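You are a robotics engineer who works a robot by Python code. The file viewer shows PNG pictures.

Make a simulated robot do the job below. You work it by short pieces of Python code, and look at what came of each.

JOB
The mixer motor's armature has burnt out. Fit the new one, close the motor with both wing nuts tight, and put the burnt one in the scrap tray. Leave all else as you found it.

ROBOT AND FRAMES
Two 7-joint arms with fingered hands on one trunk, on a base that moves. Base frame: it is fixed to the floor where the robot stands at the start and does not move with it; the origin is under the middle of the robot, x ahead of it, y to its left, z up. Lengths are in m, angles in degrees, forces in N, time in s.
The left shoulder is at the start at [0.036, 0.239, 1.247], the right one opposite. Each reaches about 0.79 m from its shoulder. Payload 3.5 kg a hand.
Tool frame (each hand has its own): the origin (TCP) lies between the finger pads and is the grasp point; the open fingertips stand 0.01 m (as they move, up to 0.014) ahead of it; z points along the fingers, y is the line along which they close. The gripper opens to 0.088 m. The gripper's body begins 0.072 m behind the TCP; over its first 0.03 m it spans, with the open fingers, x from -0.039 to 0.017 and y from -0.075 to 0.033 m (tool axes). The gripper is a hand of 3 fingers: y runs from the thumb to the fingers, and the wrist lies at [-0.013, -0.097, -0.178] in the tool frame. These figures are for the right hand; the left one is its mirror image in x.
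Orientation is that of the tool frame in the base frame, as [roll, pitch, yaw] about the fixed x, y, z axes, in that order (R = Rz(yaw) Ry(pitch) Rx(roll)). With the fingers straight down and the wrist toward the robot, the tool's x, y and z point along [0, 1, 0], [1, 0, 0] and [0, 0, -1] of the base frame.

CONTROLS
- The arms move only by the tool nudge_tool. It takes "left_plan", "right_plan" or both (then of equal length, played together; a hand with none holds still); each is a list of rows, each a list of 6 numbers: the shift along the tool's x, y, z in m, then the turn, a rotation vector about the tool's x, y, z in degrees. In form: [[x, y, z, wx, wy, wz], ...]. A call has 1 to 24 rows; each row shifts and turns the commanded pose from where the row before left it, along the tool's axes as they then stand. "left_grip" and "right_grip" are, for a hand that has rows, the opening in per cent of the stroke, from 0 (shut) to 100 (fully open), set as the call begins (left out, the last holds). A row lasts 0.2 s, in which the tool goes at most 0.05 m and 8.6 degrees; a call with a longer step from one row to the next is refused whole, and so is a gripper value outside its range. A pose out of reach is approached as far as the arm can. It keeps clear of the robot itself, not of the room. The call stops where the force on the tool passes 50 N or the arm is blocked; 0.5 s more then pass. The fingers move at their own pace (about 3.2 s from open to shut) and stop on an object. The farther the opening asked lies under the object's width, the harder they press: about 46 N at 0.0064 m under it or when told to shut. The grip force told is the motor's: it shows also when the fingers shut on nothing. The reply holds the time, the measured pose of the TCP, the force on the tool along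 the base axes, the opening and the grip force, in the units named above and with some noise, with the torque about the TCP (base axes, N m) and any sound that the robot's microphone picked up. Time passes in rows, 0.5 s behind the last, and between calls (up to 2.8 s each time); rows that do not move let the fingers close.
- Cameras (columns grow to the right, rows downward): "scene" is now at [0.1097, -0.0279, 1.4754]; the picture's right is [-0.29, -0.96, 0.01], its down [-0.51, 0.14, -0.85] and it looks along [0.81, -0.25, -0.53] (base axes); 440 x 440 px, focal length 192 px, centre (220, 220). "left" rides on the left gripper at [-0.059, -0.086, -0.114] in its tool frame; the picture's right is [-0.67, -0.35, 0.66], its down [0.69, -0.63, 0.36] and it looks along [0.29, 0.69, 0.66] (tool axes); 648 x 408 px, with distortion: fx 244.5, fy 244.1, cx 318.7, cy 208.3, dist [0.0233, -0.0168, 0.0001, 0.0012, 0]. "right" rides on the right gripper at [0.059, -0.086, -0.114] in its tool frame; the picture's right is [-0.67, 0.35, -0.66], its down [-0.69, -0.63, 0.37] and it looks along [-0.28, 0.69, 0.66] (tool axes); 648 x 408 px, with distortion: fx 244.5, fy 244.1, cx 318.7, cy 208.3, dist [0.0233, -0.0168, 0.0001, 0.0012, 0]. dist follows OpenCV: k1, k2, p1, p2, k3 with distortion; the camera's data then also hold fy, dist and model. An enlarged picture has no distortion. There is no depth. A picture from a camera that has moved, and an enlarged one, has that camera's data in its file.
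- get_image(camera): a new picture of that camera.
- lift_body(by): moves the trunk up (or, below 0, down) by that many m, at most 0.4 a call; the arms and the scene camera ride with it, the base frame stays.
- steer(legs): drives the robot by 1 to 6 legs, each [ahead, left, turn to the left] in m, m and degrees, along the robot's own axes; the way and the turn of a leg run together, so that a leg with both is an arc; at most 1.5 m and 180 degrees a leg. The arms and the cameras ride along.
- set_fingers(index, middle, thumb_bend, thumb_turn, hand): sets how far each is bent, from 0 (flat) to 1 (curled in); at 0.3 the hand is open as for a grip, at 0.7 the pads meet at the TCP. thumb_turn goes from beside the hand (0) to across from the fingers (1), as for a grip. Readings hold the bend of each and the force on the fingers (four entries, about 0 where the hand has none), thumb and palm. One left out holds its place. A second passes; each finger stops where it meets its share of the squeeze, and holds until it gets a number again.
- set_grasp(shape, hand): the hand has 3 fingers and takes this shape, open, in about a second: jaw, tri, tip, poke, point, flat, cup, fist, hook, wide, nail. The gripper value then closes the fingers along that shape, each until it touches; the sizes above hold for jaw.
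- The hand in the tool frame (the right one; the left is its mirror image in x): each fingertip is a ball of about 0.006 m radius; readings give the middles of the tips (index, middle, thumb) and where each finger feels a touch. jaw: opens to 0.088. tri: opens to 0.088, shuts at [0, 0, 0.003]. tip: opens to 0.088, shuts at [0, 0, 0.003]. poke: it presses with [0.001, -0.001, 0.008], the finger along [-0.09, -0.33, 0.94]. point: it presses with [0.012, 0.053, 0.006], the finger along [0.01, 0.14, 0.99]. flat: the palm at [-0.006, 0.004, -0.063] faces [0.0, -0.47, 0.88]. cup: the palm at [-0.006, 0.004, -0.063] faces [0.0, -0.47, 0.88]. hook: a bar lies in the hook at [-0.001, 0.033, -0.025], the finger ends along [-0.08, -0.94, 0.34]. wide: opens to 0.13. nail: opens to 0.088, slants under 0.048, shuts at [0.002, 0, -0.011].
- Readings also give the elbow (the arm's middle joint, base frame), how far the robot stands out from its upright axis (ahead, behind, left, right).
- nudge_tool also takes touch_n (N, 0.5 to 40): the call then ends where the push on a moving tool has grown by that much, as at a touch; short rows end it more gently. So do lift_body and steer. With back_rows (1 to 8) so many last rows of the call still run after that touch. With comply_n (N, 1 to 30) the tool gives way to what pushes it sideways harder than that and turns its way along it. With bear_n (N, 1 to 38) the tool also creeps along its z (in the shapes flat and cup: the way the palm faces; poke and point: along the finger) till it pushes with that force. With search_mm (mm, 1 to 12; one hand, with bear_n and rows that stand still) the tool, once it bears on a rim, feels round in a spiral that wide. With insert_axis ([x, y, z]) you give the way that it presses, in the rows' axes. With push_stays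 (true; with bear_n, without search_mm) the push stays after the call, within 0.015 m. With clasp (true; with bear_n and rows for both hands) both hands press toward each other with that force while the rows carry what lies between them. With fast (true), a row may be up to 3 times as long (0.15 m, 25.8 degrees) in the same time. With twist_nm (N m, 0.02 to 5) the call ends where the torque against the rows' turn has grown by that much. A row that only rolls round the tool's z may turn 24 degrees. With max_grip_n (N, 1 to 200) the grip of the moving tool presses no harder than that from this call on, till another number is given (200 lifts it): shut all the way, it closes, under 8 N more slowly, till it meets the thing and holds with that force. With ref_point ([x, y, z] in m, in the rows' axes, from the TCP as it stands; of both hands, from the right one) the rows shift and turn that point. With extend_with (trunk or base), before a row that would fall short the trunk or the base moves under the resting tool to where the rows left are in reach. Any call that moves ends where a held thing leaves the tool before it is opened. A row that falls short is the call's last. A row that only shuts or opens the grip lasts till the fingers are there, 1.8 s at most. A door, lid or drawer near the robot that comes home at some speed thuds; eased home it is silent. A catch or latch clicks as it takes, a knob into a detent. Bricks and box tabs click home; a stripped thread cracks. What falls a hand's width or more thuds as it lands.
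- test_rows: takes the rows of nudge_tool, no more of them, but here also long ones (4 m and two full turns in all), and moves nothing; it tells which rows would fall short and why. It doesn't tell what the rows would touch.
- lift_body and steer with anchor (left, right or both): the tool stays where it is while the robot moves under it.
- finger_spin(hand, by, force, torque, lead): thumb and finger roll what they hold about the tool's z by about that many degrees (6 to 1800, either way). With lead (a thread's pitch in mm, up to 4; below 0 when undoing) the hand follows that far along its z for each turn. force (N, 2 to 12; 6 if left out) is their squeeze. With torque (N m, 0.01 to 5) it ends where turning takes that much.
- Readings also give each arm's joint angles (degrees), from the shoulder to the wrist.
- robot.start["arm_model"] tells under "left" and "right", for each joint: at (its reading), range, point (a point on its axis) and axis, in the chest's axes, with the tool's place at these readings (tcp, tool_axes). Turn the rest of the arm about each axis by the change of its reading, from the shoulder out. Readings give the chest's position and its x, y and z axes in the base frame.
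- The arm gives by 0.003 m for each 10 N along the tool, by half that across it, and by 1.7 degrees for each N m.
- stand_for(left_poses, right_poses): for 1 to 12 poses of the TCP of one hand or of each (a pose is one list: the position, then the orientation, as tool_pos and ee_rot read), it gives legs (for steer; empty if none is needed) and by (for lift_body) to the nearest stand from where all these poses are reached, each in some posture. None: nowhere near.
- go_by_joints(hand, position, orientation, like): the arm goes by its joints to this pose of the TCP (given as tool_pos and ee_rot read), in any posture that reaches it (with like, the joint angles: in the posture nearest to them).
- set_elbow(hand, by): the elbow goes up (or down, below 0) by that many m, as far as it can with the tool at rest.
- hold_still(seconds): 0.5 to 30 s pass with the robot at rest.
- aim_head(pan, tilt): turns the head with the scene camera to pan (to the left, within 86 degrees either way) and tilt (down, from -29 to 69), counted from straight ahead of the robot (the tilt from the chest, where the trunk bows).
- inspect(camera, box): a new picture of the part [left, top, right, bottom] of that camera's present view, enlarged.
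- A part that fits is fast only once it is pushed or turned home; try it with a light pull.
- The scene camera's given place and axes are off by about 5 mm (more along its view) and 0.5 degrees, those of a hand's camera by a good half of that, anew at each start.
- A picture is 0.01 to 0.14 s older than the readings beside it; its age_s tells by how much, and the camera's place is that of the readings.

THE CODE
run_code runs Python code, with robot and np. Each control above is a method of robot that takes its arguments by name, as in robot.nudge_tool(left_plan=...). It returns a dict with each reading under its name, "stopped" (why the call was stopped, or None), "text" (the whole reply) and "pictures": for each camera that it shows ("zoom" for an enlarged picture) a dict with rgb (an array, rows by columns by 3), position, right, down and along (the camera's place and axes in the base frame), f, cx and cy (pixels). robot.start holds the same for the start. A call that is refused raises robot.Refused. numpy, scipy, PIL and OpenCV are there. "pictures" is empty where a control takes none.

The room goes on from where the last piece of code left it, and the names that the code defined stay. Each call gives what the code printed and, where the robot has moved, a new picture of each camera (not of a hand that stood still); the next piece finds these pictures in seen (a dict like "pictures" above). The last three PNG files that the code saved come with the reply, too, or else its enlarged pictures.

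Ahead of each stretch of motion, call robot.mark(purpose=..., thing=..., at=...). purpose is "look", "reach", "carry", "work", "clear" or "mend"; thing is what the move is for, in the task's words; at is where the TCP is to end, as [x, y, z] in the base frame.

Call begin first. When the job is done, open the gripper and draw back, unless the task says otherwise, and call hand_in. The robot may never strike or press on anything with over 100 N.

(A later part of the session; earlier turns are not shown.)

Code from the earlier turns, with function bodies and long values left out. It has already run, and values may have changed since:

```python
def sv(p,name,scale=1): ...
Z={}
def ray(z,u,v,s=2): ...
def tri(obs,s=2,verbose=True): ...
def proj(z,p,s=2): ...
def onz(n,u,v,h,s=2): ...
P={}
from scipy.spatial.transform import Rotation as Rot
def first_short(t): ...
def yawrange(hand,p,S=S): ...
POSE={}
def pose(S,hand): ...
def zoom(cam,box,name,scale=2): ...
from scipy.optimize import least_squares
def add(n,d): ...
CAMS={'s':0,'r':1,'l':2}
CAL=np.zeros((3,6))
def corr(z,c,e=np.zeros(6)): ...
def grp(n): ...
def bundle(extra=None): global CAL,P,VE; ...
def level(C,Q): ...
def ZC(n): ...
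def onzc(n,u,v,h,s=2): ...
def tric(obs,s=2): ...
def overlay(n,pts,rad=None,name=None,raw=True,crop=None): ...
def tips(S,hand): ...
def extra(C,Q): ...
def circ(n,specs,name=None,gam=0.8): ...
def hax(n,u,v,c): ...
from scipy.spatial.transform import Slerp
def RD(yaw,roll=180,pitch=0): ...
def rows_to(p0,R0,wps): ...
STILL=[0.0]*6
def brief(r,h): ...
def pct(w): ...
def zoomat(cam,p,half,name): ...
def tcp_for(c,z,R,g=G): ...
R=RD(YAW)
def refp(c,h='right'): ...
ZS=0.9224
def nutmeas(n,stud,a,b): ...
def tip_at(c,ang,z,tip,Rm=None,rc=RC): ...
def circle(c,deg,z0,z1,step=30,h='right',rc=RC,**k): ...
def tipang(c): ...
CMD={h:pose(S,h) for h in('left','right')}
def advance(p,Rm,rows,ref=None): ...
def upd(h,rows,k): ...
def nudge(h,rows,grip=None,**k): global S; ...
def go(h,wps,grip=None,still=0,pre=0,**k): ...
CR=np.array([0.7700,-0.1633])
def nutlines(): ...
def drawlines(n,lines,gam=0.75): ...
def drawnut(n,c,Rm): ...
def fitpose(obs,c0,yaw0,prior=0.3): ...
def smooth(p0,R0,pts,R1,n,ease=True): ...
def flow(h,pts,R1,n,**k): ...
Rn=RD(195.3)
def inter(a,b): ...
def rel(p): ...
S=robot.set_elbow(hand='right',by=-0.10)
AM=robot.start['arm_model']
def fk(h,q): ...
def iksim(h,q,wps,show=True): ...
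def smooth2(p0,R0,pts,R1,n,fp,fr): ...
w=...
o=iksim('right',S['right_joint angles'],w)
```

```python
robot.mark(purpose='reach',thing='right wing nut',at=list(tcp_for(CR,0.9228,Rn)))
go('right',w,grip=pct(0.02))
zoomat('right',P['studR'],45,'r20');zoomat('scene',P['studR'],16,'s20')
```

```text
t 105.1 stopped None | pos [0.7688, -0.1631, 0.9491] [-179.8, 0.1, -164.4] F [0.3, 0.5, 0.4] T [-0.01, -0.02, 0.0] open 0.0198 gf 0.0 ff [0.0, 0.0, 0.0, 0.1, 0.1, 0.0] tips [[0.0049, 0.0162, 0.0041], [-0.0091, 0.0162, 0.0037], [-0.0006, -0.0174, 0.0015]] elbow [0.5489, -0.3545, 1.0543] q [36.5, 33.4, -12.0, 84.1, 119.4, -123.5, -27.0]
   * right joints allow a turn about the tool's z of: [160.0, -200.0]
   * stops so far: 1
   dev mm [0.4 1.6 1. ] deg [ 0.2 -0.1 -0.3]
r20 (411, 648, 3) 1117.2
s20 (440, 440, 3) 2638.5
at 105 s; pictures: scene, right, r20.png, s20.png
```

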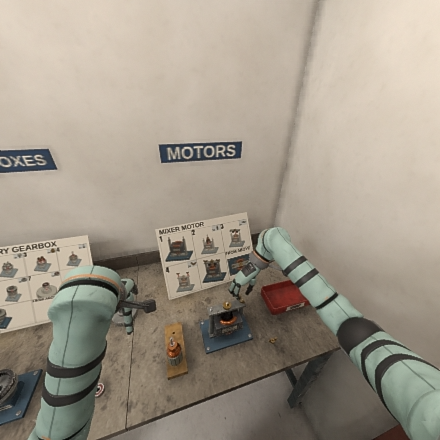

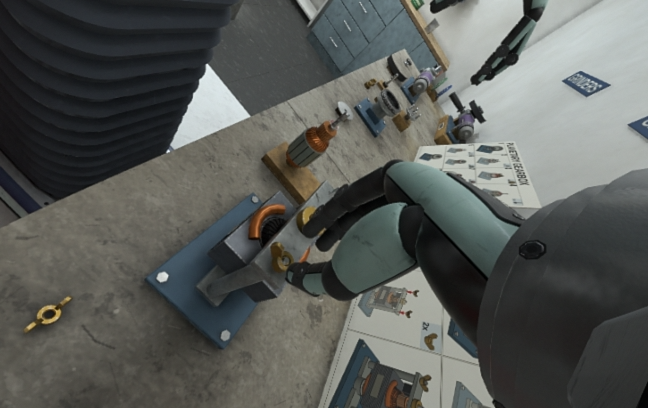

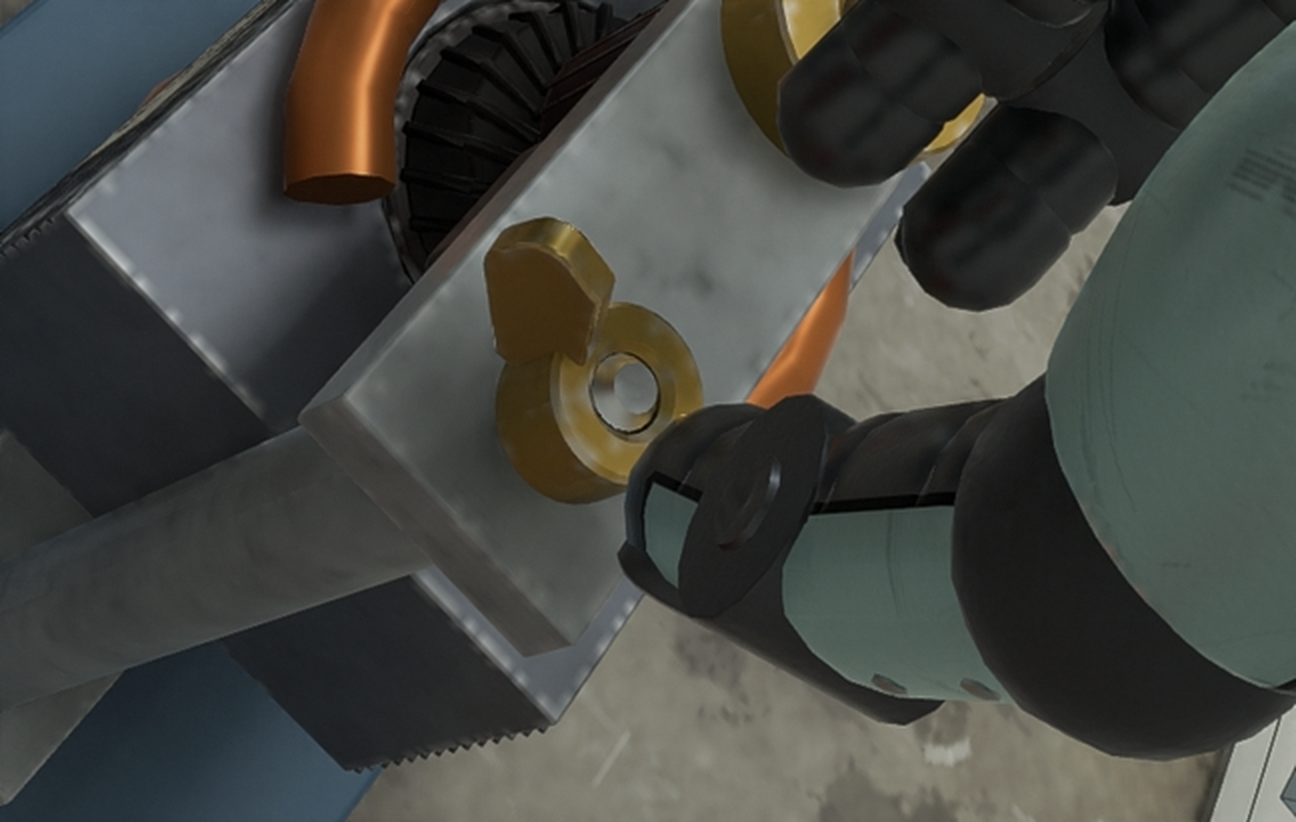

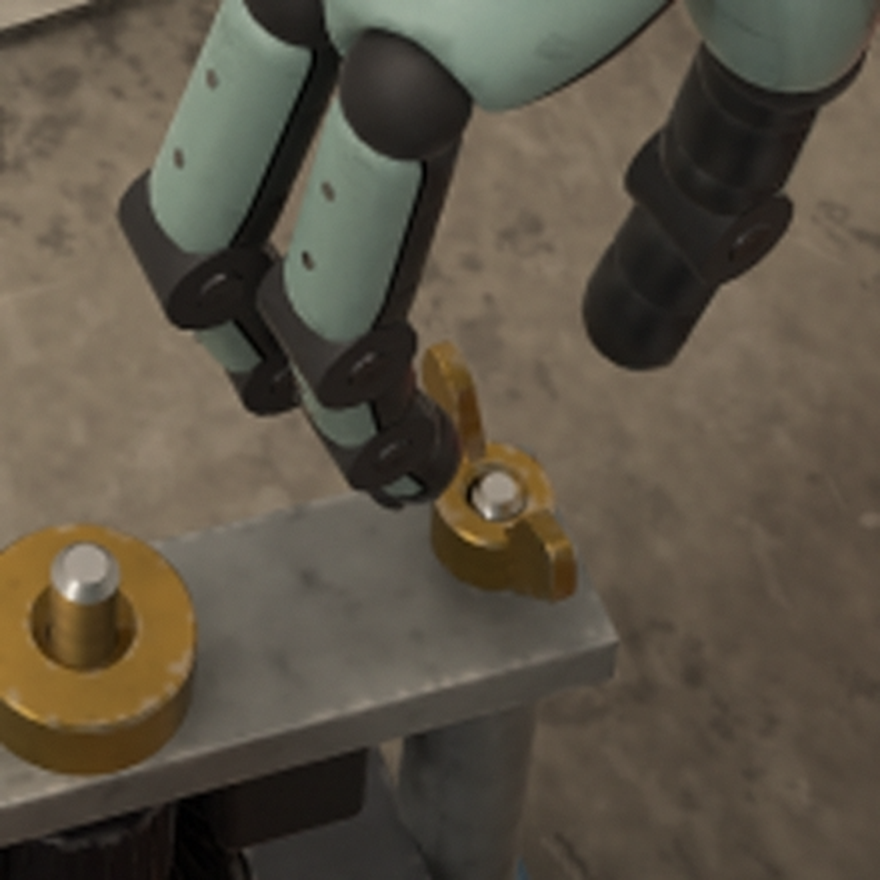

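```python
cn=onzc('r20',634,387,ZS);print(cn)
G=np.array([-0.0005,0.0,0])
go('right',[(tcp_for(cn,0.93,Rn),Rn,3),(tcp_for(cn,0.9218,Rn),Rn,3)])
print(refp(cn))
```

```text
[ 0.7673 -0.1622  0.9224]
t 106.7 stopped None | pos [0.7652, -0.1633, 0.9223] [-179.7, 0.1, -164.6] F [0.3, 0.8, 0.0] T [0.0, -0.01, 0.0] open 0.0198 gf 0.1 ff [0.0, 0.0, 0.0, 0.0, 0.0, 0.0] tips [[0.0049, 0.0162, 0.0041], [-0.0091, 0.0162, 0.0037], [-0.0006, -0.0174, 0.0015]] elbow [0.5377, -0.3524, 1.0437] q [34.3, 31.2, -11.5, 82.4, 115.2, -121.5, -31.1]
   * right joints allow a turn about the tool's z of: [150.0, -190.0]
   * stops so far: 1
   dev mm [-0.5  0.3  0.5] deg [ 0.3 -0.1 -0.1]
[-0.0023208980390940583, 0.00047289086952154554, 0.0]
at 107 s; pictures: scene, right
```

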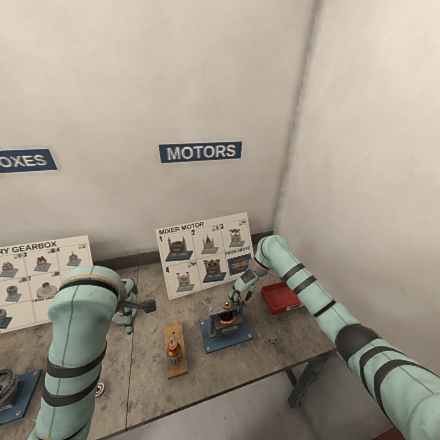

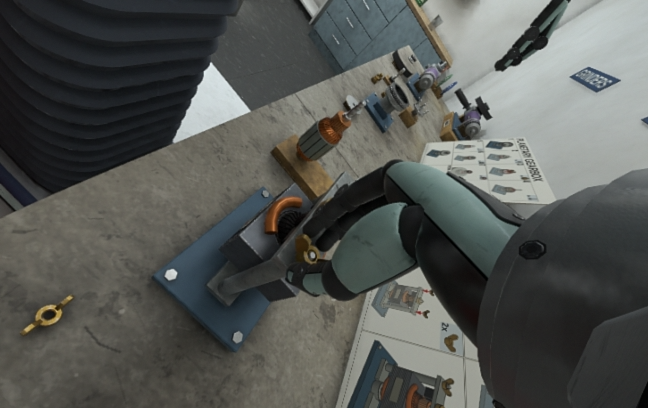

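```python
zoomat('right',P['studR'],45,'r23');zoom('right',[140,170,300,360],'r24');zoom('right',[15,270,200,365],'r25')
```

```text
r23 (411, 648, 3) 1117.2
r24 (411, 648, 3) 530.1
r25 (411, 648, 3) 814.4
at 107 s; pictures: r23.png, r24.png, r25.png
```

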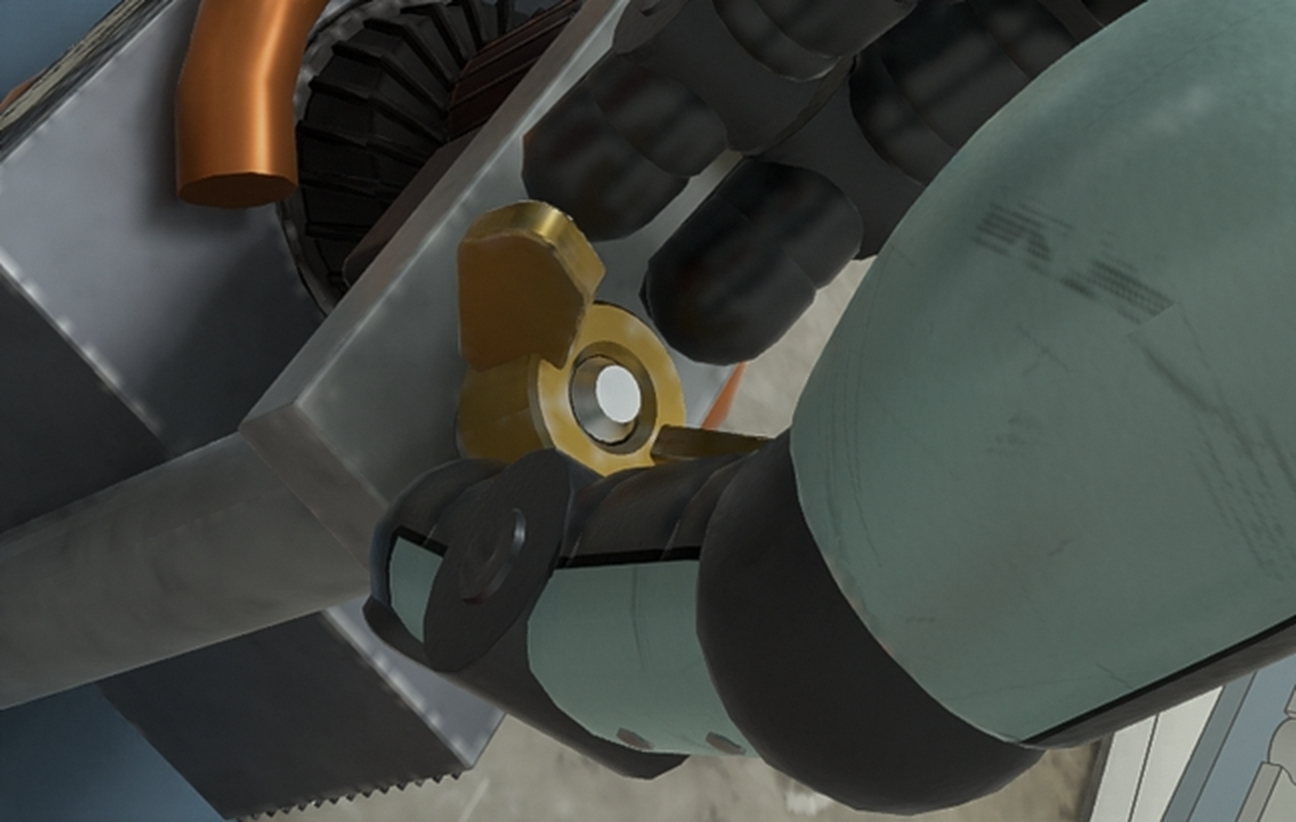

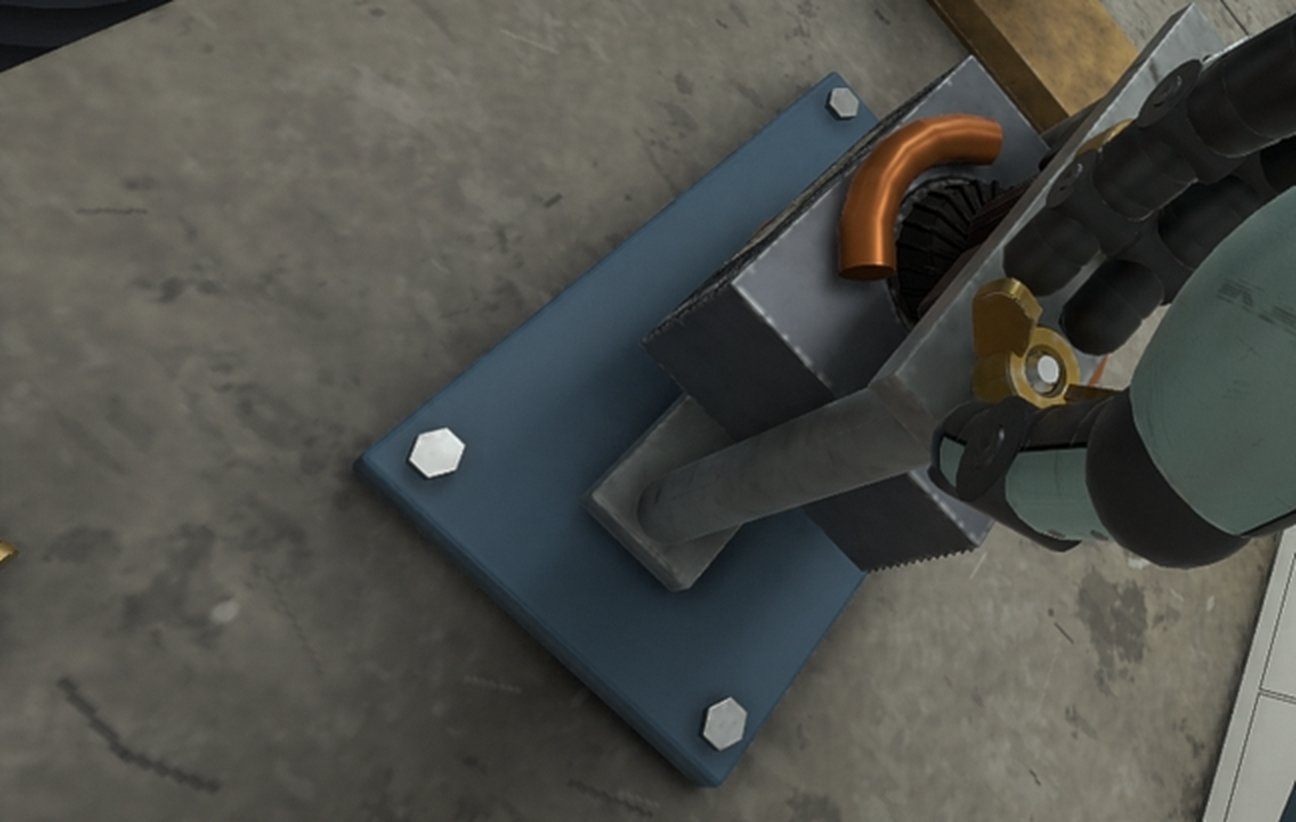

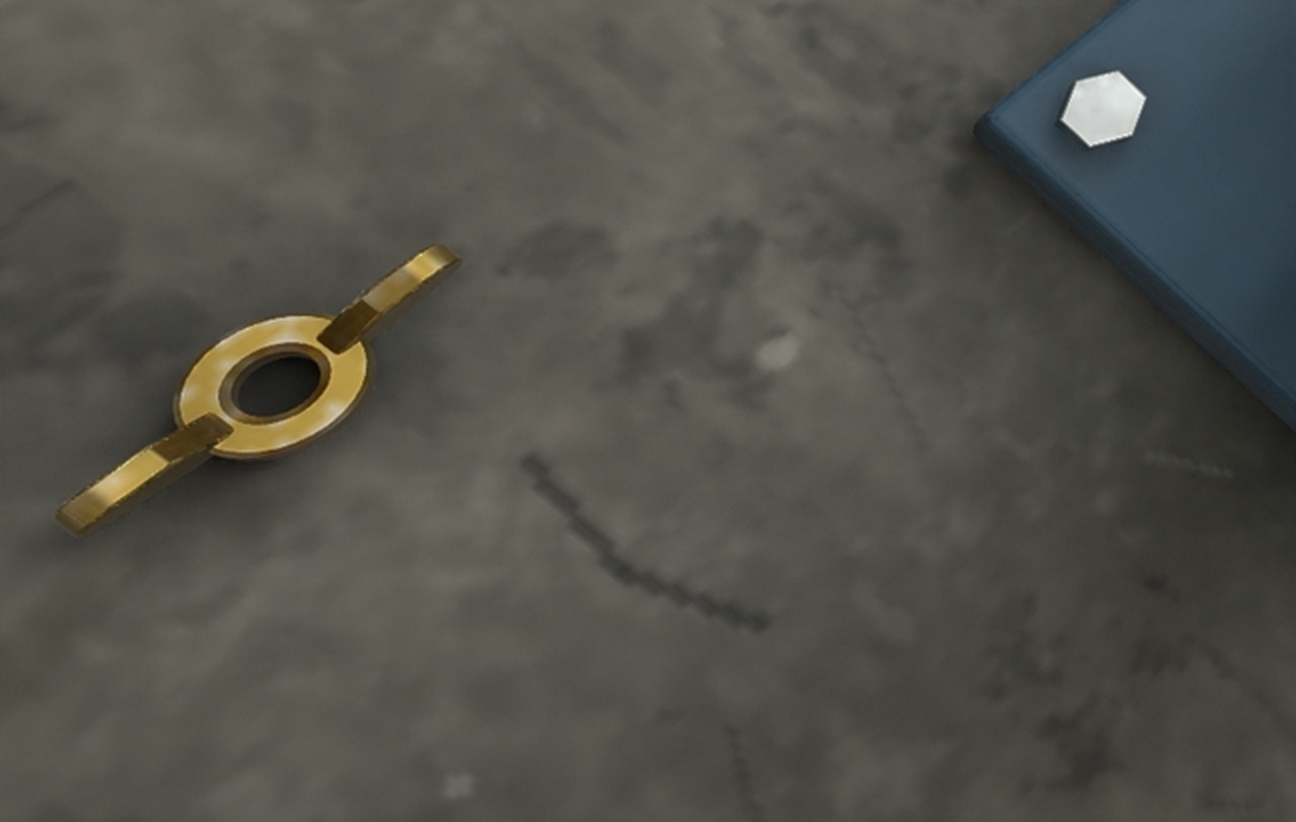

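```python
add('r23',dict(studR=(618,393)))
add('r24',dict(boltFR=(437,452),boltFL=(845,102),boltBR=(726,723),statFL=(972,55),statFR=(732,286),studR=(1048,369)))
add('r25',dict(boltFR=(1104,108),nutA=(273,384)))
add('r19',dict(nutA=(720,404)));add('s19',dict(nutA=(506,446)))
add('r1',dict(boltBR=(740,598)));add('r3',dict(boltBR=(59,55)))
add('r20',dict(studR=(634,387),statFR=(66,211)))
add('r11',dict(studR=(633,368)))
add('r12',dict(studR=(647,423)));add('r14',dict(studR=(644,415)));add('r16',dict(studL=(642,407),boltBL=(46,279)));add('r9',dict(studR=(636,392)))
add('s20',dict(studR=(497,488),shaft=(86,565)))
import inspect as _i
Pold={k:v.copy() for k,v in P.items()};CALold=CAL.copy();VEold=dict(VE)
bundle(extra)
for n in VE:print(n,np.round(VE[n][:3]*1000,1),np.round(np.degrees(VE[n][3:]),2))
def pnp(obs,sp=0.002,sr=0.004):
    def f(e):return np.concatenate([(proj(corr(Z[n],CAL[CAMS[n[0]]],e),P[k] if isinstance(k,str) else k)-uv)/1.5 for k,n,uv in obs]+[e[:3]/sp,e[3:]/sr])
    s=least_squares(f,np.zeros(6),x_scale=0.001)
    for k,n,uv in obs:VE[n]=s.x
    return s.x
def intool(n,p):
    a=ZC(n);b=corr(Z[n],CAL[CAMS[n[0]]]);M=lambda z:np.column_stack([z['right'],z['down'],z['along']])
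    q=b['position']+M(b)@M(a).T@(np.array(p)-a['position']);return POSE[n][1].T@(q-POSE[n][0])
for n in('r9','r11','r23'):print(n,intool(n,P['studR']),POSE[n][1].T@(Z[n]['position']-POSE[n][0]))
```

```text
rms px 1.0156969738774815 [(('statFR', 'r24'), array([-0.2, -3.9])), (('studL', 'r1'), array([ 3.6, -3.8])), (('blkBR', 'l5'), array([ 0.2, -3.1]))]
CAL [[-0.0015  0.0023 -0.0008  0.0089 -0.0084 -0.0083]
 [ 0.0015 -0.0007 -0.007   0.0006  0.0004  0.0032]
 [ 0.0023  0.0019  0.0003  0.0037 -0.0019 -0.0026]] 
sd [[0.0014 0.0012 0.0013 0.0019 0.0022 0.0019]
 [0.0005 0.0005 0.0008 0.0018 0.0018 0.0019]
 [0.001  0.0009 0.0009 0.002  0.0022 0.0021]]
blkBL [0.7961 0.1036 0.7868] [0.0032 0.001  0.0056]
blkBR [0.8073 0.0464 0.7817] [0.0007 0.0005 0.0009]
blkFL [0.6408 0.0813 0.7816] [0.0006 0.0006 0.001 ]
blkFR [0.65   0.023  0.7817] [0.0005 0.0005 0.0009]
blkFRb [0.6502 0.0229 0.763 ] [0.0007 0.0005 0.0011]
blkHole [0.7688 0.0708 0.782 ] [0.0007 0.0006 0.0011]
boltBL [ 0.7941 -0.0316  0.7785] [0.0006 0.0004 0.0009]
boltBR [ 0.8157 -0.18    0.7798] [0.0007 0.0005 0.0012]
boltFL [ 0.7052 -0.0448  0.7785] [0.0005 0.0004 0.0008]
boltFR [ 0.7274 -0.1931  0.7786] [0.0004 0.0004 0.0008]
brBLtop [ 0.7643 -0.0481  0.9107] [0.0005 0.0004 0.0009]
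brFLtop [ 0.7378 -0.0521  0.9091] [0.0004 0.0004 0.0008]
brFRtop [ 0.7562 -0.1761  0.9104] [0.0004 0.0003 0.0008]
collar [0.6792 0.0577 0.8911] [0.0006 0.0005 0.0008]
newtop [0.6798 0.0578 0.9189] [0.0006 0.0005 0.0008]
nutA [ 0.7034 -0.2684  0.7702] [0.0005 0.0005 0.0012]
shaft [ 0.7602 -0.1122  0.9303] [0.0004 0.0003 0.0008]
statFL [ 0.7186 -0.0735  0.8625] [0.0004 0.0004 0.0008]
statFR [ 0.732  -0.1618  0.8624] [0.0004 0.0003 0.0008]
studL [ 0.7529 -0.0607  0.9236] [0.0004 0.0003 0.0007]
studR [ 0.7684 -0.1636  0.9236] [0.0003 0.0003 0.0006]
l1 [-0.3  0.  -0.3] [ 0.   -0.05 -0.01]
l2 [-0.3  0.  -0.3] [ 0.   -0.05 -0.01]
l5 [0.4 0.  0.3] [ 0.01  0.03 -0.  ]
l6 [0.4 0.  0.3] [ 0.01  0.03 -0.  ]
r1 [ 0.2  0.  -0.1] [-0.01  0.02 -0.01]
r11 [ 0.1  0.9 -0.1] [-0.06  0.01 -0.  ]
r12 [-0.1 -0.2  0. ] [ 0.03 -0.01  0.01]
r14 [-0.1  0.1 -0. ] [-0.01 -0.01  0.  ]
r16 [-0.   0.5 -0. ] [-0.03  0.02  0.01]
r19 [-0.  -0.2  0. ] [ 0.03 -0.    0.01]
r2 [ 0.2  0.  -0.1] [-0.01  0.02 -0.01]
r20 [0.2 0.3 0. ] [-0.04  0.04 -0.01]
r23 [ 0.2 -0.5 -0.1] [ 0.04  0.03 -0.02]
r24 [ 0.2 -0.5 -0.1] [ 0.04  0.03 -0.02]
r25 [ 0.2 -0.5 -0.1] [ 0.04  0.03 -0.02]
r3 [ 0.2  0.  -0.1] [-0.01  0.02 -0.01]
r5 [-0.  -0.1  0.1] [-0.01 -0.03  0.03]
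r6 [-0.  -0.1  0.1] [-0.01 -0.03  0.03]
r9 [-0.   1.3 -0.1] [-0.06 -0.   -0.  ]
s1 [-0.  0.  0.] [-0.03  0.04 -0.01]
s19 [ 0.  0. -0.] [-0.03  0.01  0.  ]
s2 [-0.  0.  0.] [-0.03  0.04 -0.01]
s20 [ 0.2  0.  -0.1] [ 0.02  0.03 -0.01]
s5 [ 0.2  0.  -0.1] [ 0.02  0.03 -0.01]
s6 [ 0.2  0.  -0.1] [ 0.02  0.03 -0.01]
r9 [-0.0003  0.0001 -0.0056] [ 0.0598 -0.0863 -0.1128]
r11 [ 0.      0.0023 -0.004 ] [ 0.0597 -0.0857 -0.1136]
r23 [-0.0032 -0.0015 -0.0009] [ 0.0579 -0.0864 -0.1124]
at 107 s; pictures: none, as the robot has not moved
```

```python
def cammat(z):
    U,_,Vt=np.linalg.svd(np.column_stack([z['right'],z['down'],z['along']]));return U@Vt
HE={}
for h in('right','left'):
    ns=[n for n in POSE if n[0]==h[0] and n in Z]
    T_=np.array([POSE[n][1].T@(Z[n]['position']-POSE[n][0]) for n in ns]);Rs=Rot.from_matrix([POSE[n][1].T@cammat(Z[n]) for n in ns])
    HE[h]=(T_.mean(0),Rs.mean().as_matrix());print(h,len(ns),T_.mean(0),T_.std(0))
X=np.array([robot.get_image(camera='right')['pictures']['right']['position'] for i in range(6)]);print(X)
def campose(z,h):
    Rt=cammat(z)@HE[h][1].T;return z['position']-Rt@HE[h][0],Rt
def intool(n,p):
    h={'r':'right','l':'left'}[n[0]]
    a=ZC(n);b=corr(Z[n],CAL[CAMS[n[0]]])
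    q=b['position']+cammat(b)@cammat(a).T@(np.array(p)-a['position']);pt,Rt=campose(Z[n],h);return Rt.T@(q-pt)
for n in('r9','r11','r23'):print(n,intool(n,P['studR']))
print(campose(Z['r23'],'right')[0],S['right_tool_pos'])
```

```text
right 23 [ 0.0583 -0.0866 -0.1133] [0.0006 0.0006 0.0009]
left 7 [-0.0589 -0.0873 -0.1143] [0.0016 0.0007 0.0006]
[[ 0.732  -0.2615  1.035 ]
 [ 0.732  -0.2615  1.035 ]
 [ 0.732  -0.2615  1.035 ]
 [ 0.732  -0.2615  1.035 ]
 [ 0.732  -0.2615  1.035 ]
 [ 0.732  -0.2615  1.035 ]]
r9 [-0.002  -0.0002 -0.0061]
r11 [-0.0013  0.0014 -0.0035]
r23 [-0.0028 -0.0016 -0.0019]
[ 0.7656 -0.1632  0.9213] [0.7652, -0.1633, 0.9223]
at 107 s; pictures: none, as the robot has not moved
```

```python
ZS=0.9236;CR=P['studR'][:2].copy();CL=P['studL'][:2].copy();CM=(CR+CL)/2
def pose(S,hand):
    if hand in S.get('pictures',{}):return campose(S['pictures'][hand],hand)
    return np.array(S[hand+'_tool_pos']),Rot.from_euler('xyz',S[hand+'_ee_rot'],degrees=True).as_matrix()
nudge('right',[[-0.0023,-0.0014,-0.0013,0,0,0]]+[STILL]*4,grip=0,max_grip_n=8)
zoomat('right',P['studR'],45,'r26');print(intool('r26',P['studR']))
robot.mark(purpose='carry',thing='right wing nut',at=[0.66,-0.22,0.771])
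nudge('right',[[0,0,-0.002,0,0,0]]*4+[[0,0,-0.004,0,0,0]]*3,touch_n=5)
zoomat('right',pose(S,'right')[0],45,'r27');zoomat('scene',pose(S,'right')[0],16,'s27')
```

```text
t 108.1 stopped None | pos [0.7682, -0.1649, 0.9227] [-179.7, 0.1, -164.6] F [-0.4, -0.4, 0.0] T [-0.01, 0.01, -0.02] open 0.0051 gf 5.8 ff [4.1, 1.8, 0.0, 0.1, 5.3, 0.1] tips [[0.006, 0.0093, 0.0045], [-0.0097, 0.0059, 0.0033], [-0.0001, -0.0113, 0.0024]] elbow [0.5408, -0.3521, 1.0433] q [34.9, 31.3, -11.5, 81.6, 115.4, -121.7, -31.3]
   * left_mean force: [-0.29, 0.25, -0.03]
   * right_mean force: [-0.8, 0.25, -0.14]
   * right_touch: [[0.0027, 0.0059, 0.0047], [-0.0062, 0.0036, 0.0027], [0.0005, -0.0059, 0.0022]]
   * right joints allow a turn about the tool's z of: [150.0, -190.0]
   * stops so far: 1
   dev mm [ 0.2 -0.5 -0.6] deg [ 0.2 -0.1 -0.1]
r26 (411, 648, 3) 1117.2
[ 0.0001  0.0005 -0.0015]
t 109.8 stopped None | pos [0.7683, -0.1641, 0.9425] [-179.6, 0.2, -164.6] F [0.2, 0.6, 0.1] T [0.03, 0.01, -0.04] open 0.0042 gf 5.5 ff [4.1, 2.1, 0.1, 0.0, 5.6, 0.1] tips [[0.0053, 0.0092, 0.0042], [-0.0097, 0.0059, 0.0033], [0.0007, -0.0107, 0.0028]] elbow [0.5468, -0.3585, 1.0539] q [36.2, 33.5, -12.4, 83.6, 118.6, -122.4, -28.2]
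   * right_touch: [[0.002, 0.0059, 0.0034], [-0.0069, 0.0043, 0.0034], [0.0002, -0.0056, 0.0039]]
   * right joints allow a turn about the tool's z of: [160.0, -200.0]
   * stops so far: 1
   dev mm [ 0.2  0.3 -0.6] deg [ 0.2 -0.1 -0. ]
r27 (411, 648, 3) 1117.2
s27 (440, 440, 3) 2638.5
at 110 s; pictures: scene, right, r26.png, r27.png, s27.png
```

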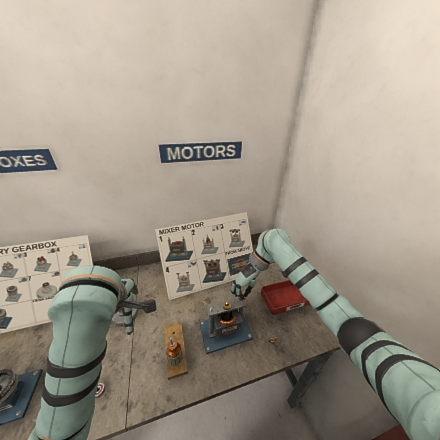

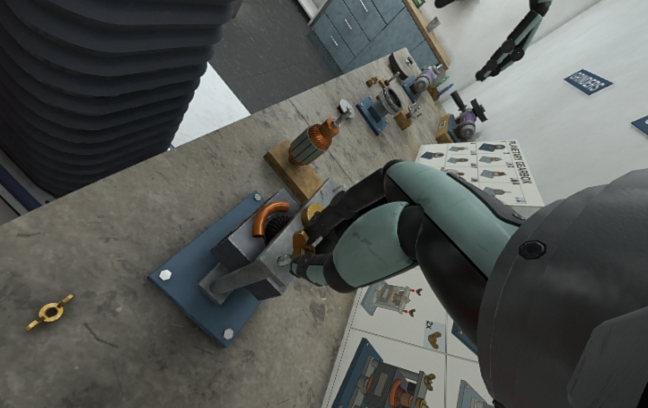

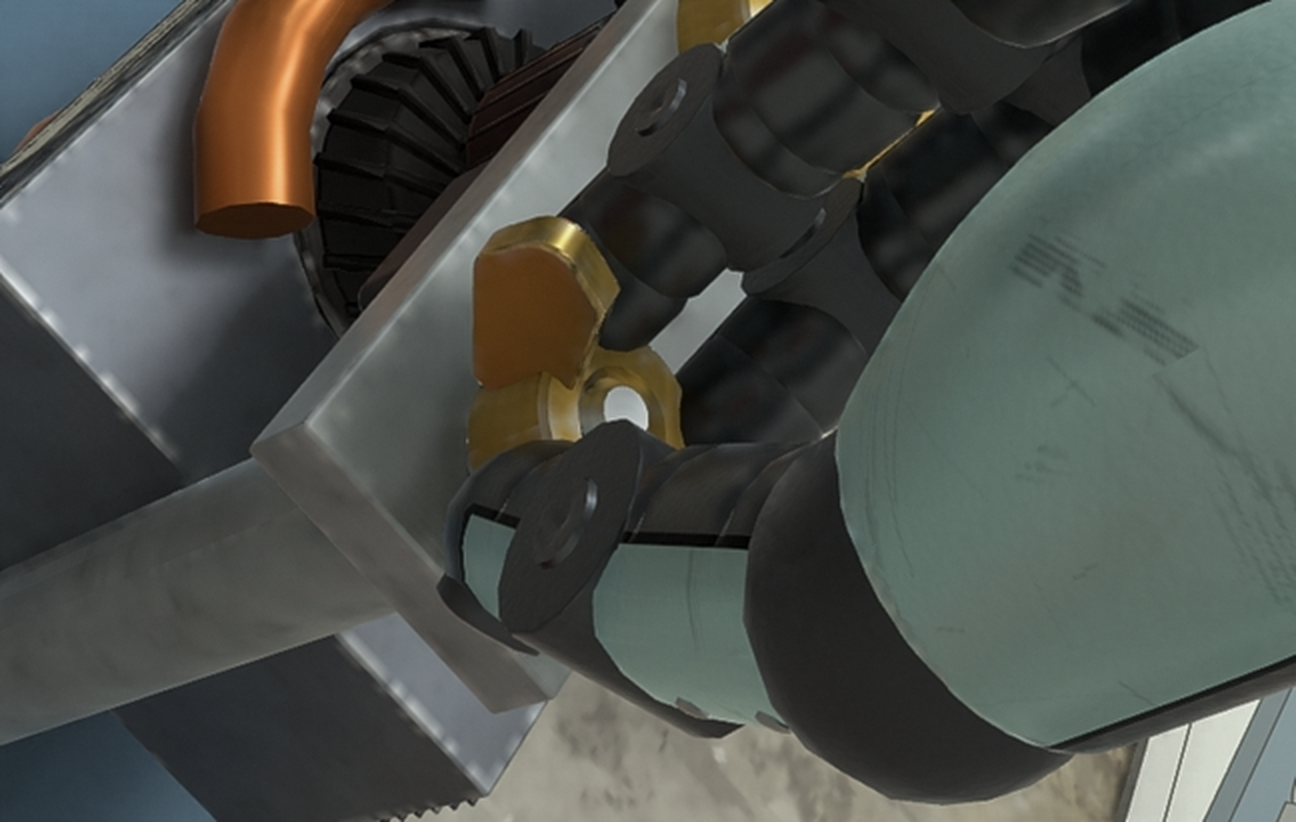

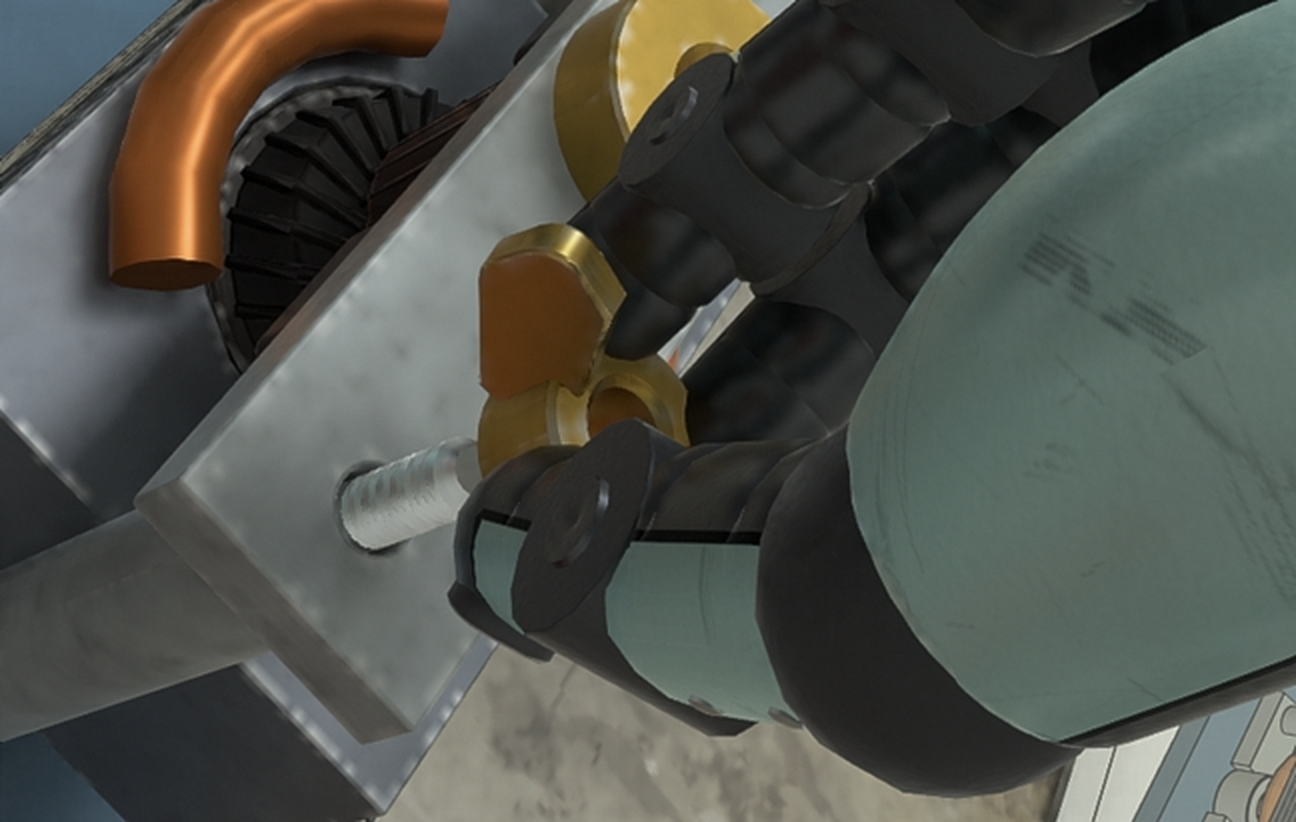

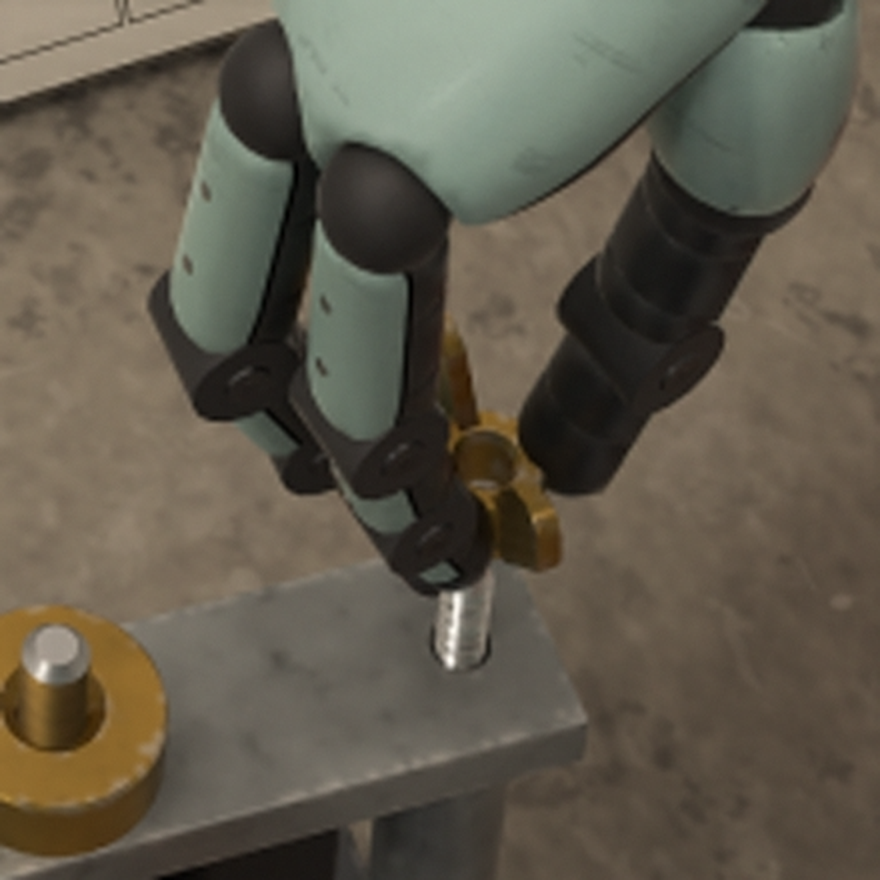

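```python
for tgt in([0.675,-0.215],[0.765,-0.255],[0.668,-0.17]):
  for yw in(98.6,130):
    w=smooth2(*CMD['right'],[[0.768,-0.168,0.965],tgt+[0.96],tgt+[0.785]],RD(yw),15,lambda f:0.5*f+0.5*(3*f**2-2*f**3),lambda f:f*15/12)
    print(tgt,yw);iksim('right',S['right_joint angles'],w);print(robot.test_rows(right_plan=rows_to(*CMD['right'],w))['text'].split('\n')[0])
```

```text
[0.675, -0.215] 98.6
elbow rel y min -0.413 last [ 0.3016 -0.3068  0.9481] q [ -9.  11.  -5. 112.  26. -73.  26.]
every row is in reach
[0.675, -0.215] 130
elbow rel y min -0.417 last [ 0.3253 -0.3317  0.9527] q [ -6.  16.   0. 106.  56. -77. -11.]
every row is in reach
[0.765, -0.255] 98.6
elbow rel y min -0.41 last [ 0.3866 -0.3212  0.9547] q [  5.  15.   1.  95.  34. -71.  20.]
every row is in reach
[0.765, -0.255] 130
elbow rel y min -0.412 last [ 0.4122 -0.3446  0.9675] q [  9.  21.   4.  87.  64. -76. -17.]
every row is in reach
[0.668, -0.17] 98.6
elbow rel y min -0.401 last [ 0.3059 -0.2986  0.9462] q [ -8.  10. -13. 112.  19. -74.  35.]
every row is in reach
[0.668, -0.17] 130
elbow rel y min -0.405 last [ 0.3262 -0.3218  0.95  ] q [ -5.  14.  -7. 108.  49. -76.  -4.]
every row is in reach
at 110 s; pictures: scene
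```

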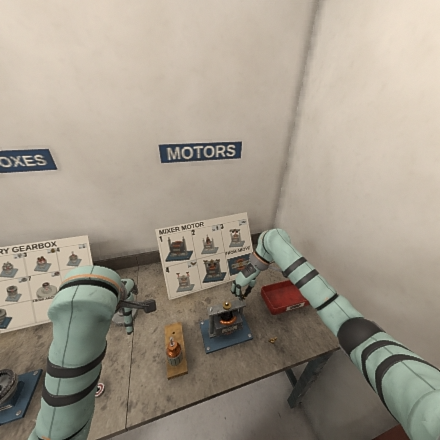

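```python
tgt=[0.675,-0.215]
ease=lambda f:0.5*f+0.5*(3*f**2-2*f**3)
robot.mark(purpose='carry',thing='right wing nut',at=tgt+[0.77])
go('right',smooth2(*CMD['right'],[[0.768,-0.168,0.965],tgt+[0.96],tgt+[0.783]],R,15,ease,lambda f:f*15/12))
if not S['stopped']:go('right',[(tgt+[0.776],R,2),(tgt+[0.766],R,8)],touch_n=2.5)
zoomat('right',pose(S,'right')[0],45,'r28')
```

```text
t 113.2 stopped None | pos [0.6744, -0.214, 0.783] [180.0, -0.1, 98.8] F [0.2, 0.2, -0.2] T [-0.03, -0.01, -0.01] open 0.0043 gf 6.2 ff [3.9, 2.8, 0.1, 0.1, 5.7, 0.1] tips [[0.0054, 0.0074, 0.0038], [-0.0094, 0.0063, 0.0035], [0.0007, -0.0107, 0.0028]] elbow [0.301, -0.3159, 0.9516] q [-9.4, 12.9, -7.1, 111.8, 26.2, -72.0, 28.7]
   * right_touch: [[0.0031, 0.0054, 0.0044], [-0.0064, 0.0044, 0.0039], [0.0, -0.0074, 0.0029]]
   * right joints allow a turn about the tool's z of: [30.0, -290.0]
   * stops so far: 1
   dev mm [-0.6  1.   0.1] deg [ 0.   0.1 -0.2]
t 115.6 stopped stopped in row 9 (right hand): the force on the tool changed by as much as was asked; the commanded pose now lies on the row's line, as far along as the tool got | pos [0.673, -0.2143, 0.7708] [-180.0, -0.2, 98.5] F [0.3, -0.1, 1.3] T [0.03, 0.0, 0.02] open 0.0044 gf 6.7 ff [5.5, 3.0, 0.0, 0.1, 6.8, 0.0] tips [[0.0054, 0.0074, 0.0038], [-0.0098, 0.0068, 0.0029], [0.0007, -0.0107, 0.0028]] elbow [0.3002, -0.3187, 0.9526] q [-9.4, 12.8, -7.5, 109.1, 24.8, -69.0, 28.2]
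   * right_touch: [[0.0029, 0.0061, 0.0039], [-0.0058, 0.0042, 0.003], [0.0004, -0.0074, 0.0029]]
   * right joints allow a turn about the tool's z of: [30.0, -290.0]
   * stops so far: 1
   * stopped in row 9 (right hand): the force on the tool changed by as much as was asked; the commanded pose now lies on the row's line, as far along as the tool got
   dev mm [-2.   0.7  4.4] deg [-0.   0.2  0.1]
r28 (411, 648, 3) 1117.2
at 116 s; pictures: scene, right, r28.png
```

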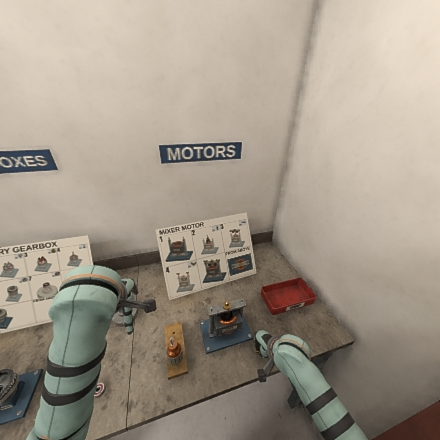

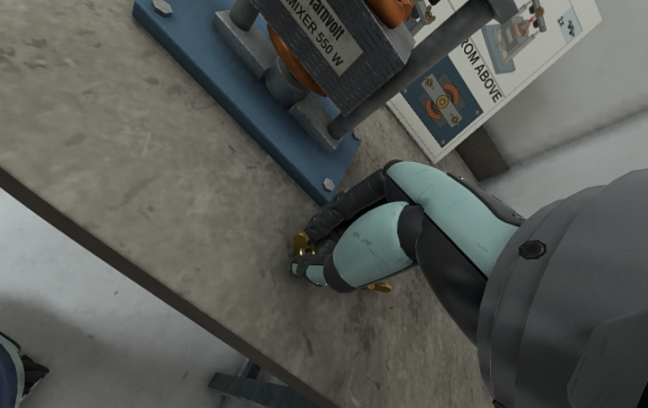

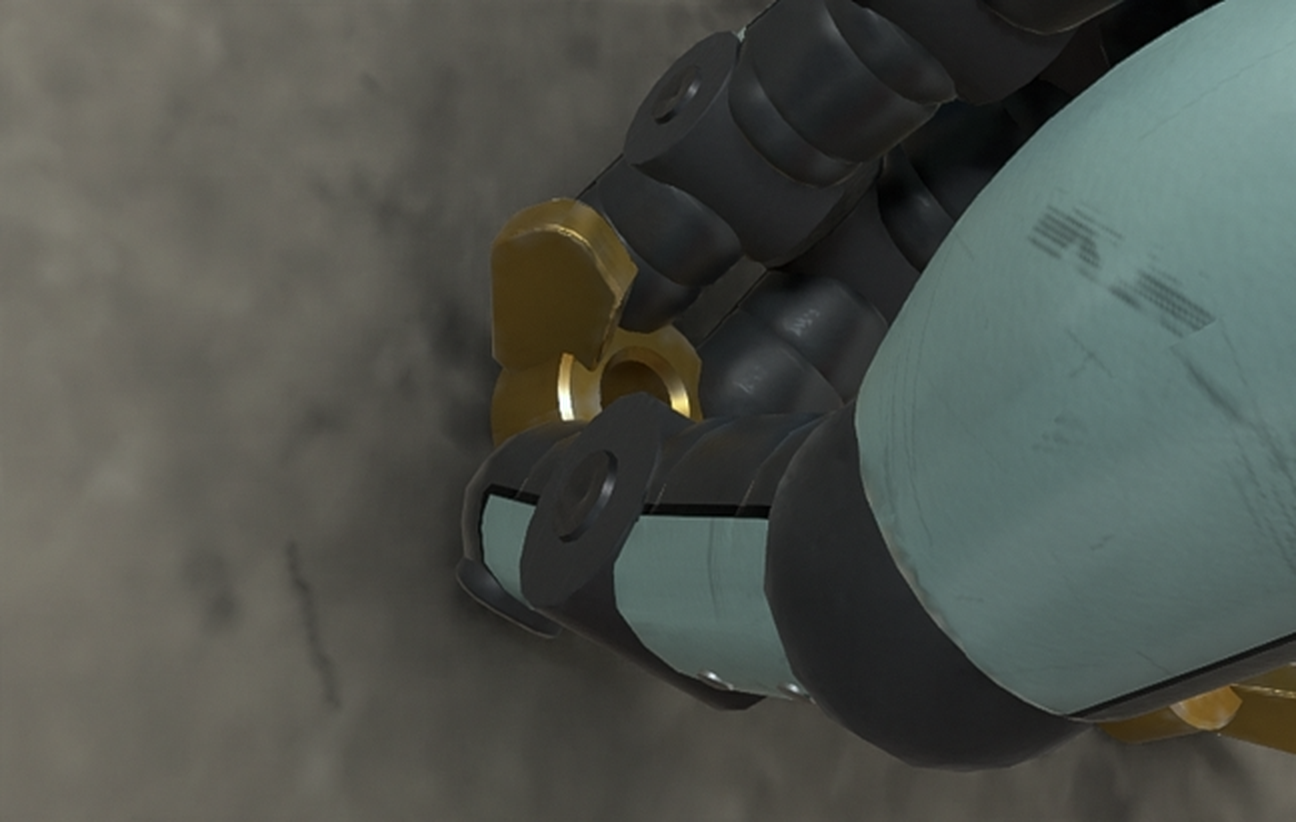

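```python
def nudge2(lr,rr,lg=None,rg=None,**k):
    global S
    a=dict(left_plan=lr,right_plan=rr)
    if lg is not None:a['left_grip']=lg
    if rg is not None:a['right_grip']=rg
    S=robot.nudge_tool(**a,**k)
    for h,r_ in(('left',lr),('right',rr)):brief(S,h);upd(h,r_,k)
robot.mark(purpose='clear',thing='right wing nut',at=[0.675,-0.215,0.81])
nudge('right',[STILL]*4+[[0,0,-0.005,0,0,0],[0,0,-0.015,0,0,0],[0,0,-0.025,0,0,0]],grip=pct(0.022))
zoomat('right',tgt+[0.768],45,'r29');zoomat('scene',tgt+[0.768],16,'s29')
CMD['left']=campose(robot.get_image(camera='left')['pictures']['left'],'left')
GB=np.array([0.001,0,0])
wl=smooth2(*CMD['left'],[[0.74,-0.09,1.03],tcp_for(CM,0.955,R,GB)],R,12,ease,ease)
wr=smooth2(*CMD['right'],[[0.69,-0.25,0.86],[0.75,-0.30,0.87]],R,12,lambda f:ease(np.clip(f*1.5,0,1)),ease)
iksim('left',S['left_joint angles'],wl+[(tcp_for(CM,0.91,R,GB),R,1)]);iksim('right',S['right_joint angles'],wr)
print(robot.test_rows(left_plan=rows_to(*CMD['left'],wl)+[[0,0,0.046,0,0,0]],right_plan=rows_to(*CMD['right'],wr)+[STILL])['text'])
```

```text
t 118.3 stopped None | pos [0.6752, -0.2127, 0.816] [-180.0, -0.3, 98.5] F [-0.5, -0.8, 0.1] T [0.03, -0.03, -0.01] open 0.0251 gf 0.2 ff [0.0, 0.0, 0.0, 0.1, 0.1, 0.0] tips [[0.0053, 0.0169, 0.0029], [-0.01, 0.0176, 0.0027], [-0.0005, -0.0181, 0.0016]] elbow [0.3048, -0.3149, 0.9505] q [-8.8, 12.3, -5.5, 117.3, 29.5, -80.1, 30.9]
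   * right joints allow a turn about the tool's z of: [30.0, -290.0]
   * stops so far: 1
   dev mm [2.3 1.9 0.6] deg [-0.   0.1  0. ]
r29 (411, 648, 3) 1118.4
s29 (440, 440, 3) 2638.5
elbow rel y min 0.114 last [0.5145 0.1308 1.0843] q [  59.  -12.  -55.   60.   37. -100.  103.]
elbow rel y min -0.358 last [ 0.3822 -0.3641  0.9695] q [  4.  23.   7. 109.  49. -88.  27.]
every row is in reach
left fingertips at the last pose, as now bent (base frame): [[0.808, -0.109, 0.909], [0.807, -0.095, 0.908], [0.709, -0.119, 0.91]]
right fingertips at the last pose, as now bent (base frame): [[0.768, -0.293, 0.867], [0.77, -0.308, 0.867], [0.734, -0.303, 0.868]]
at 118 s; pictures: scene, right, r29.png, s29.png
```

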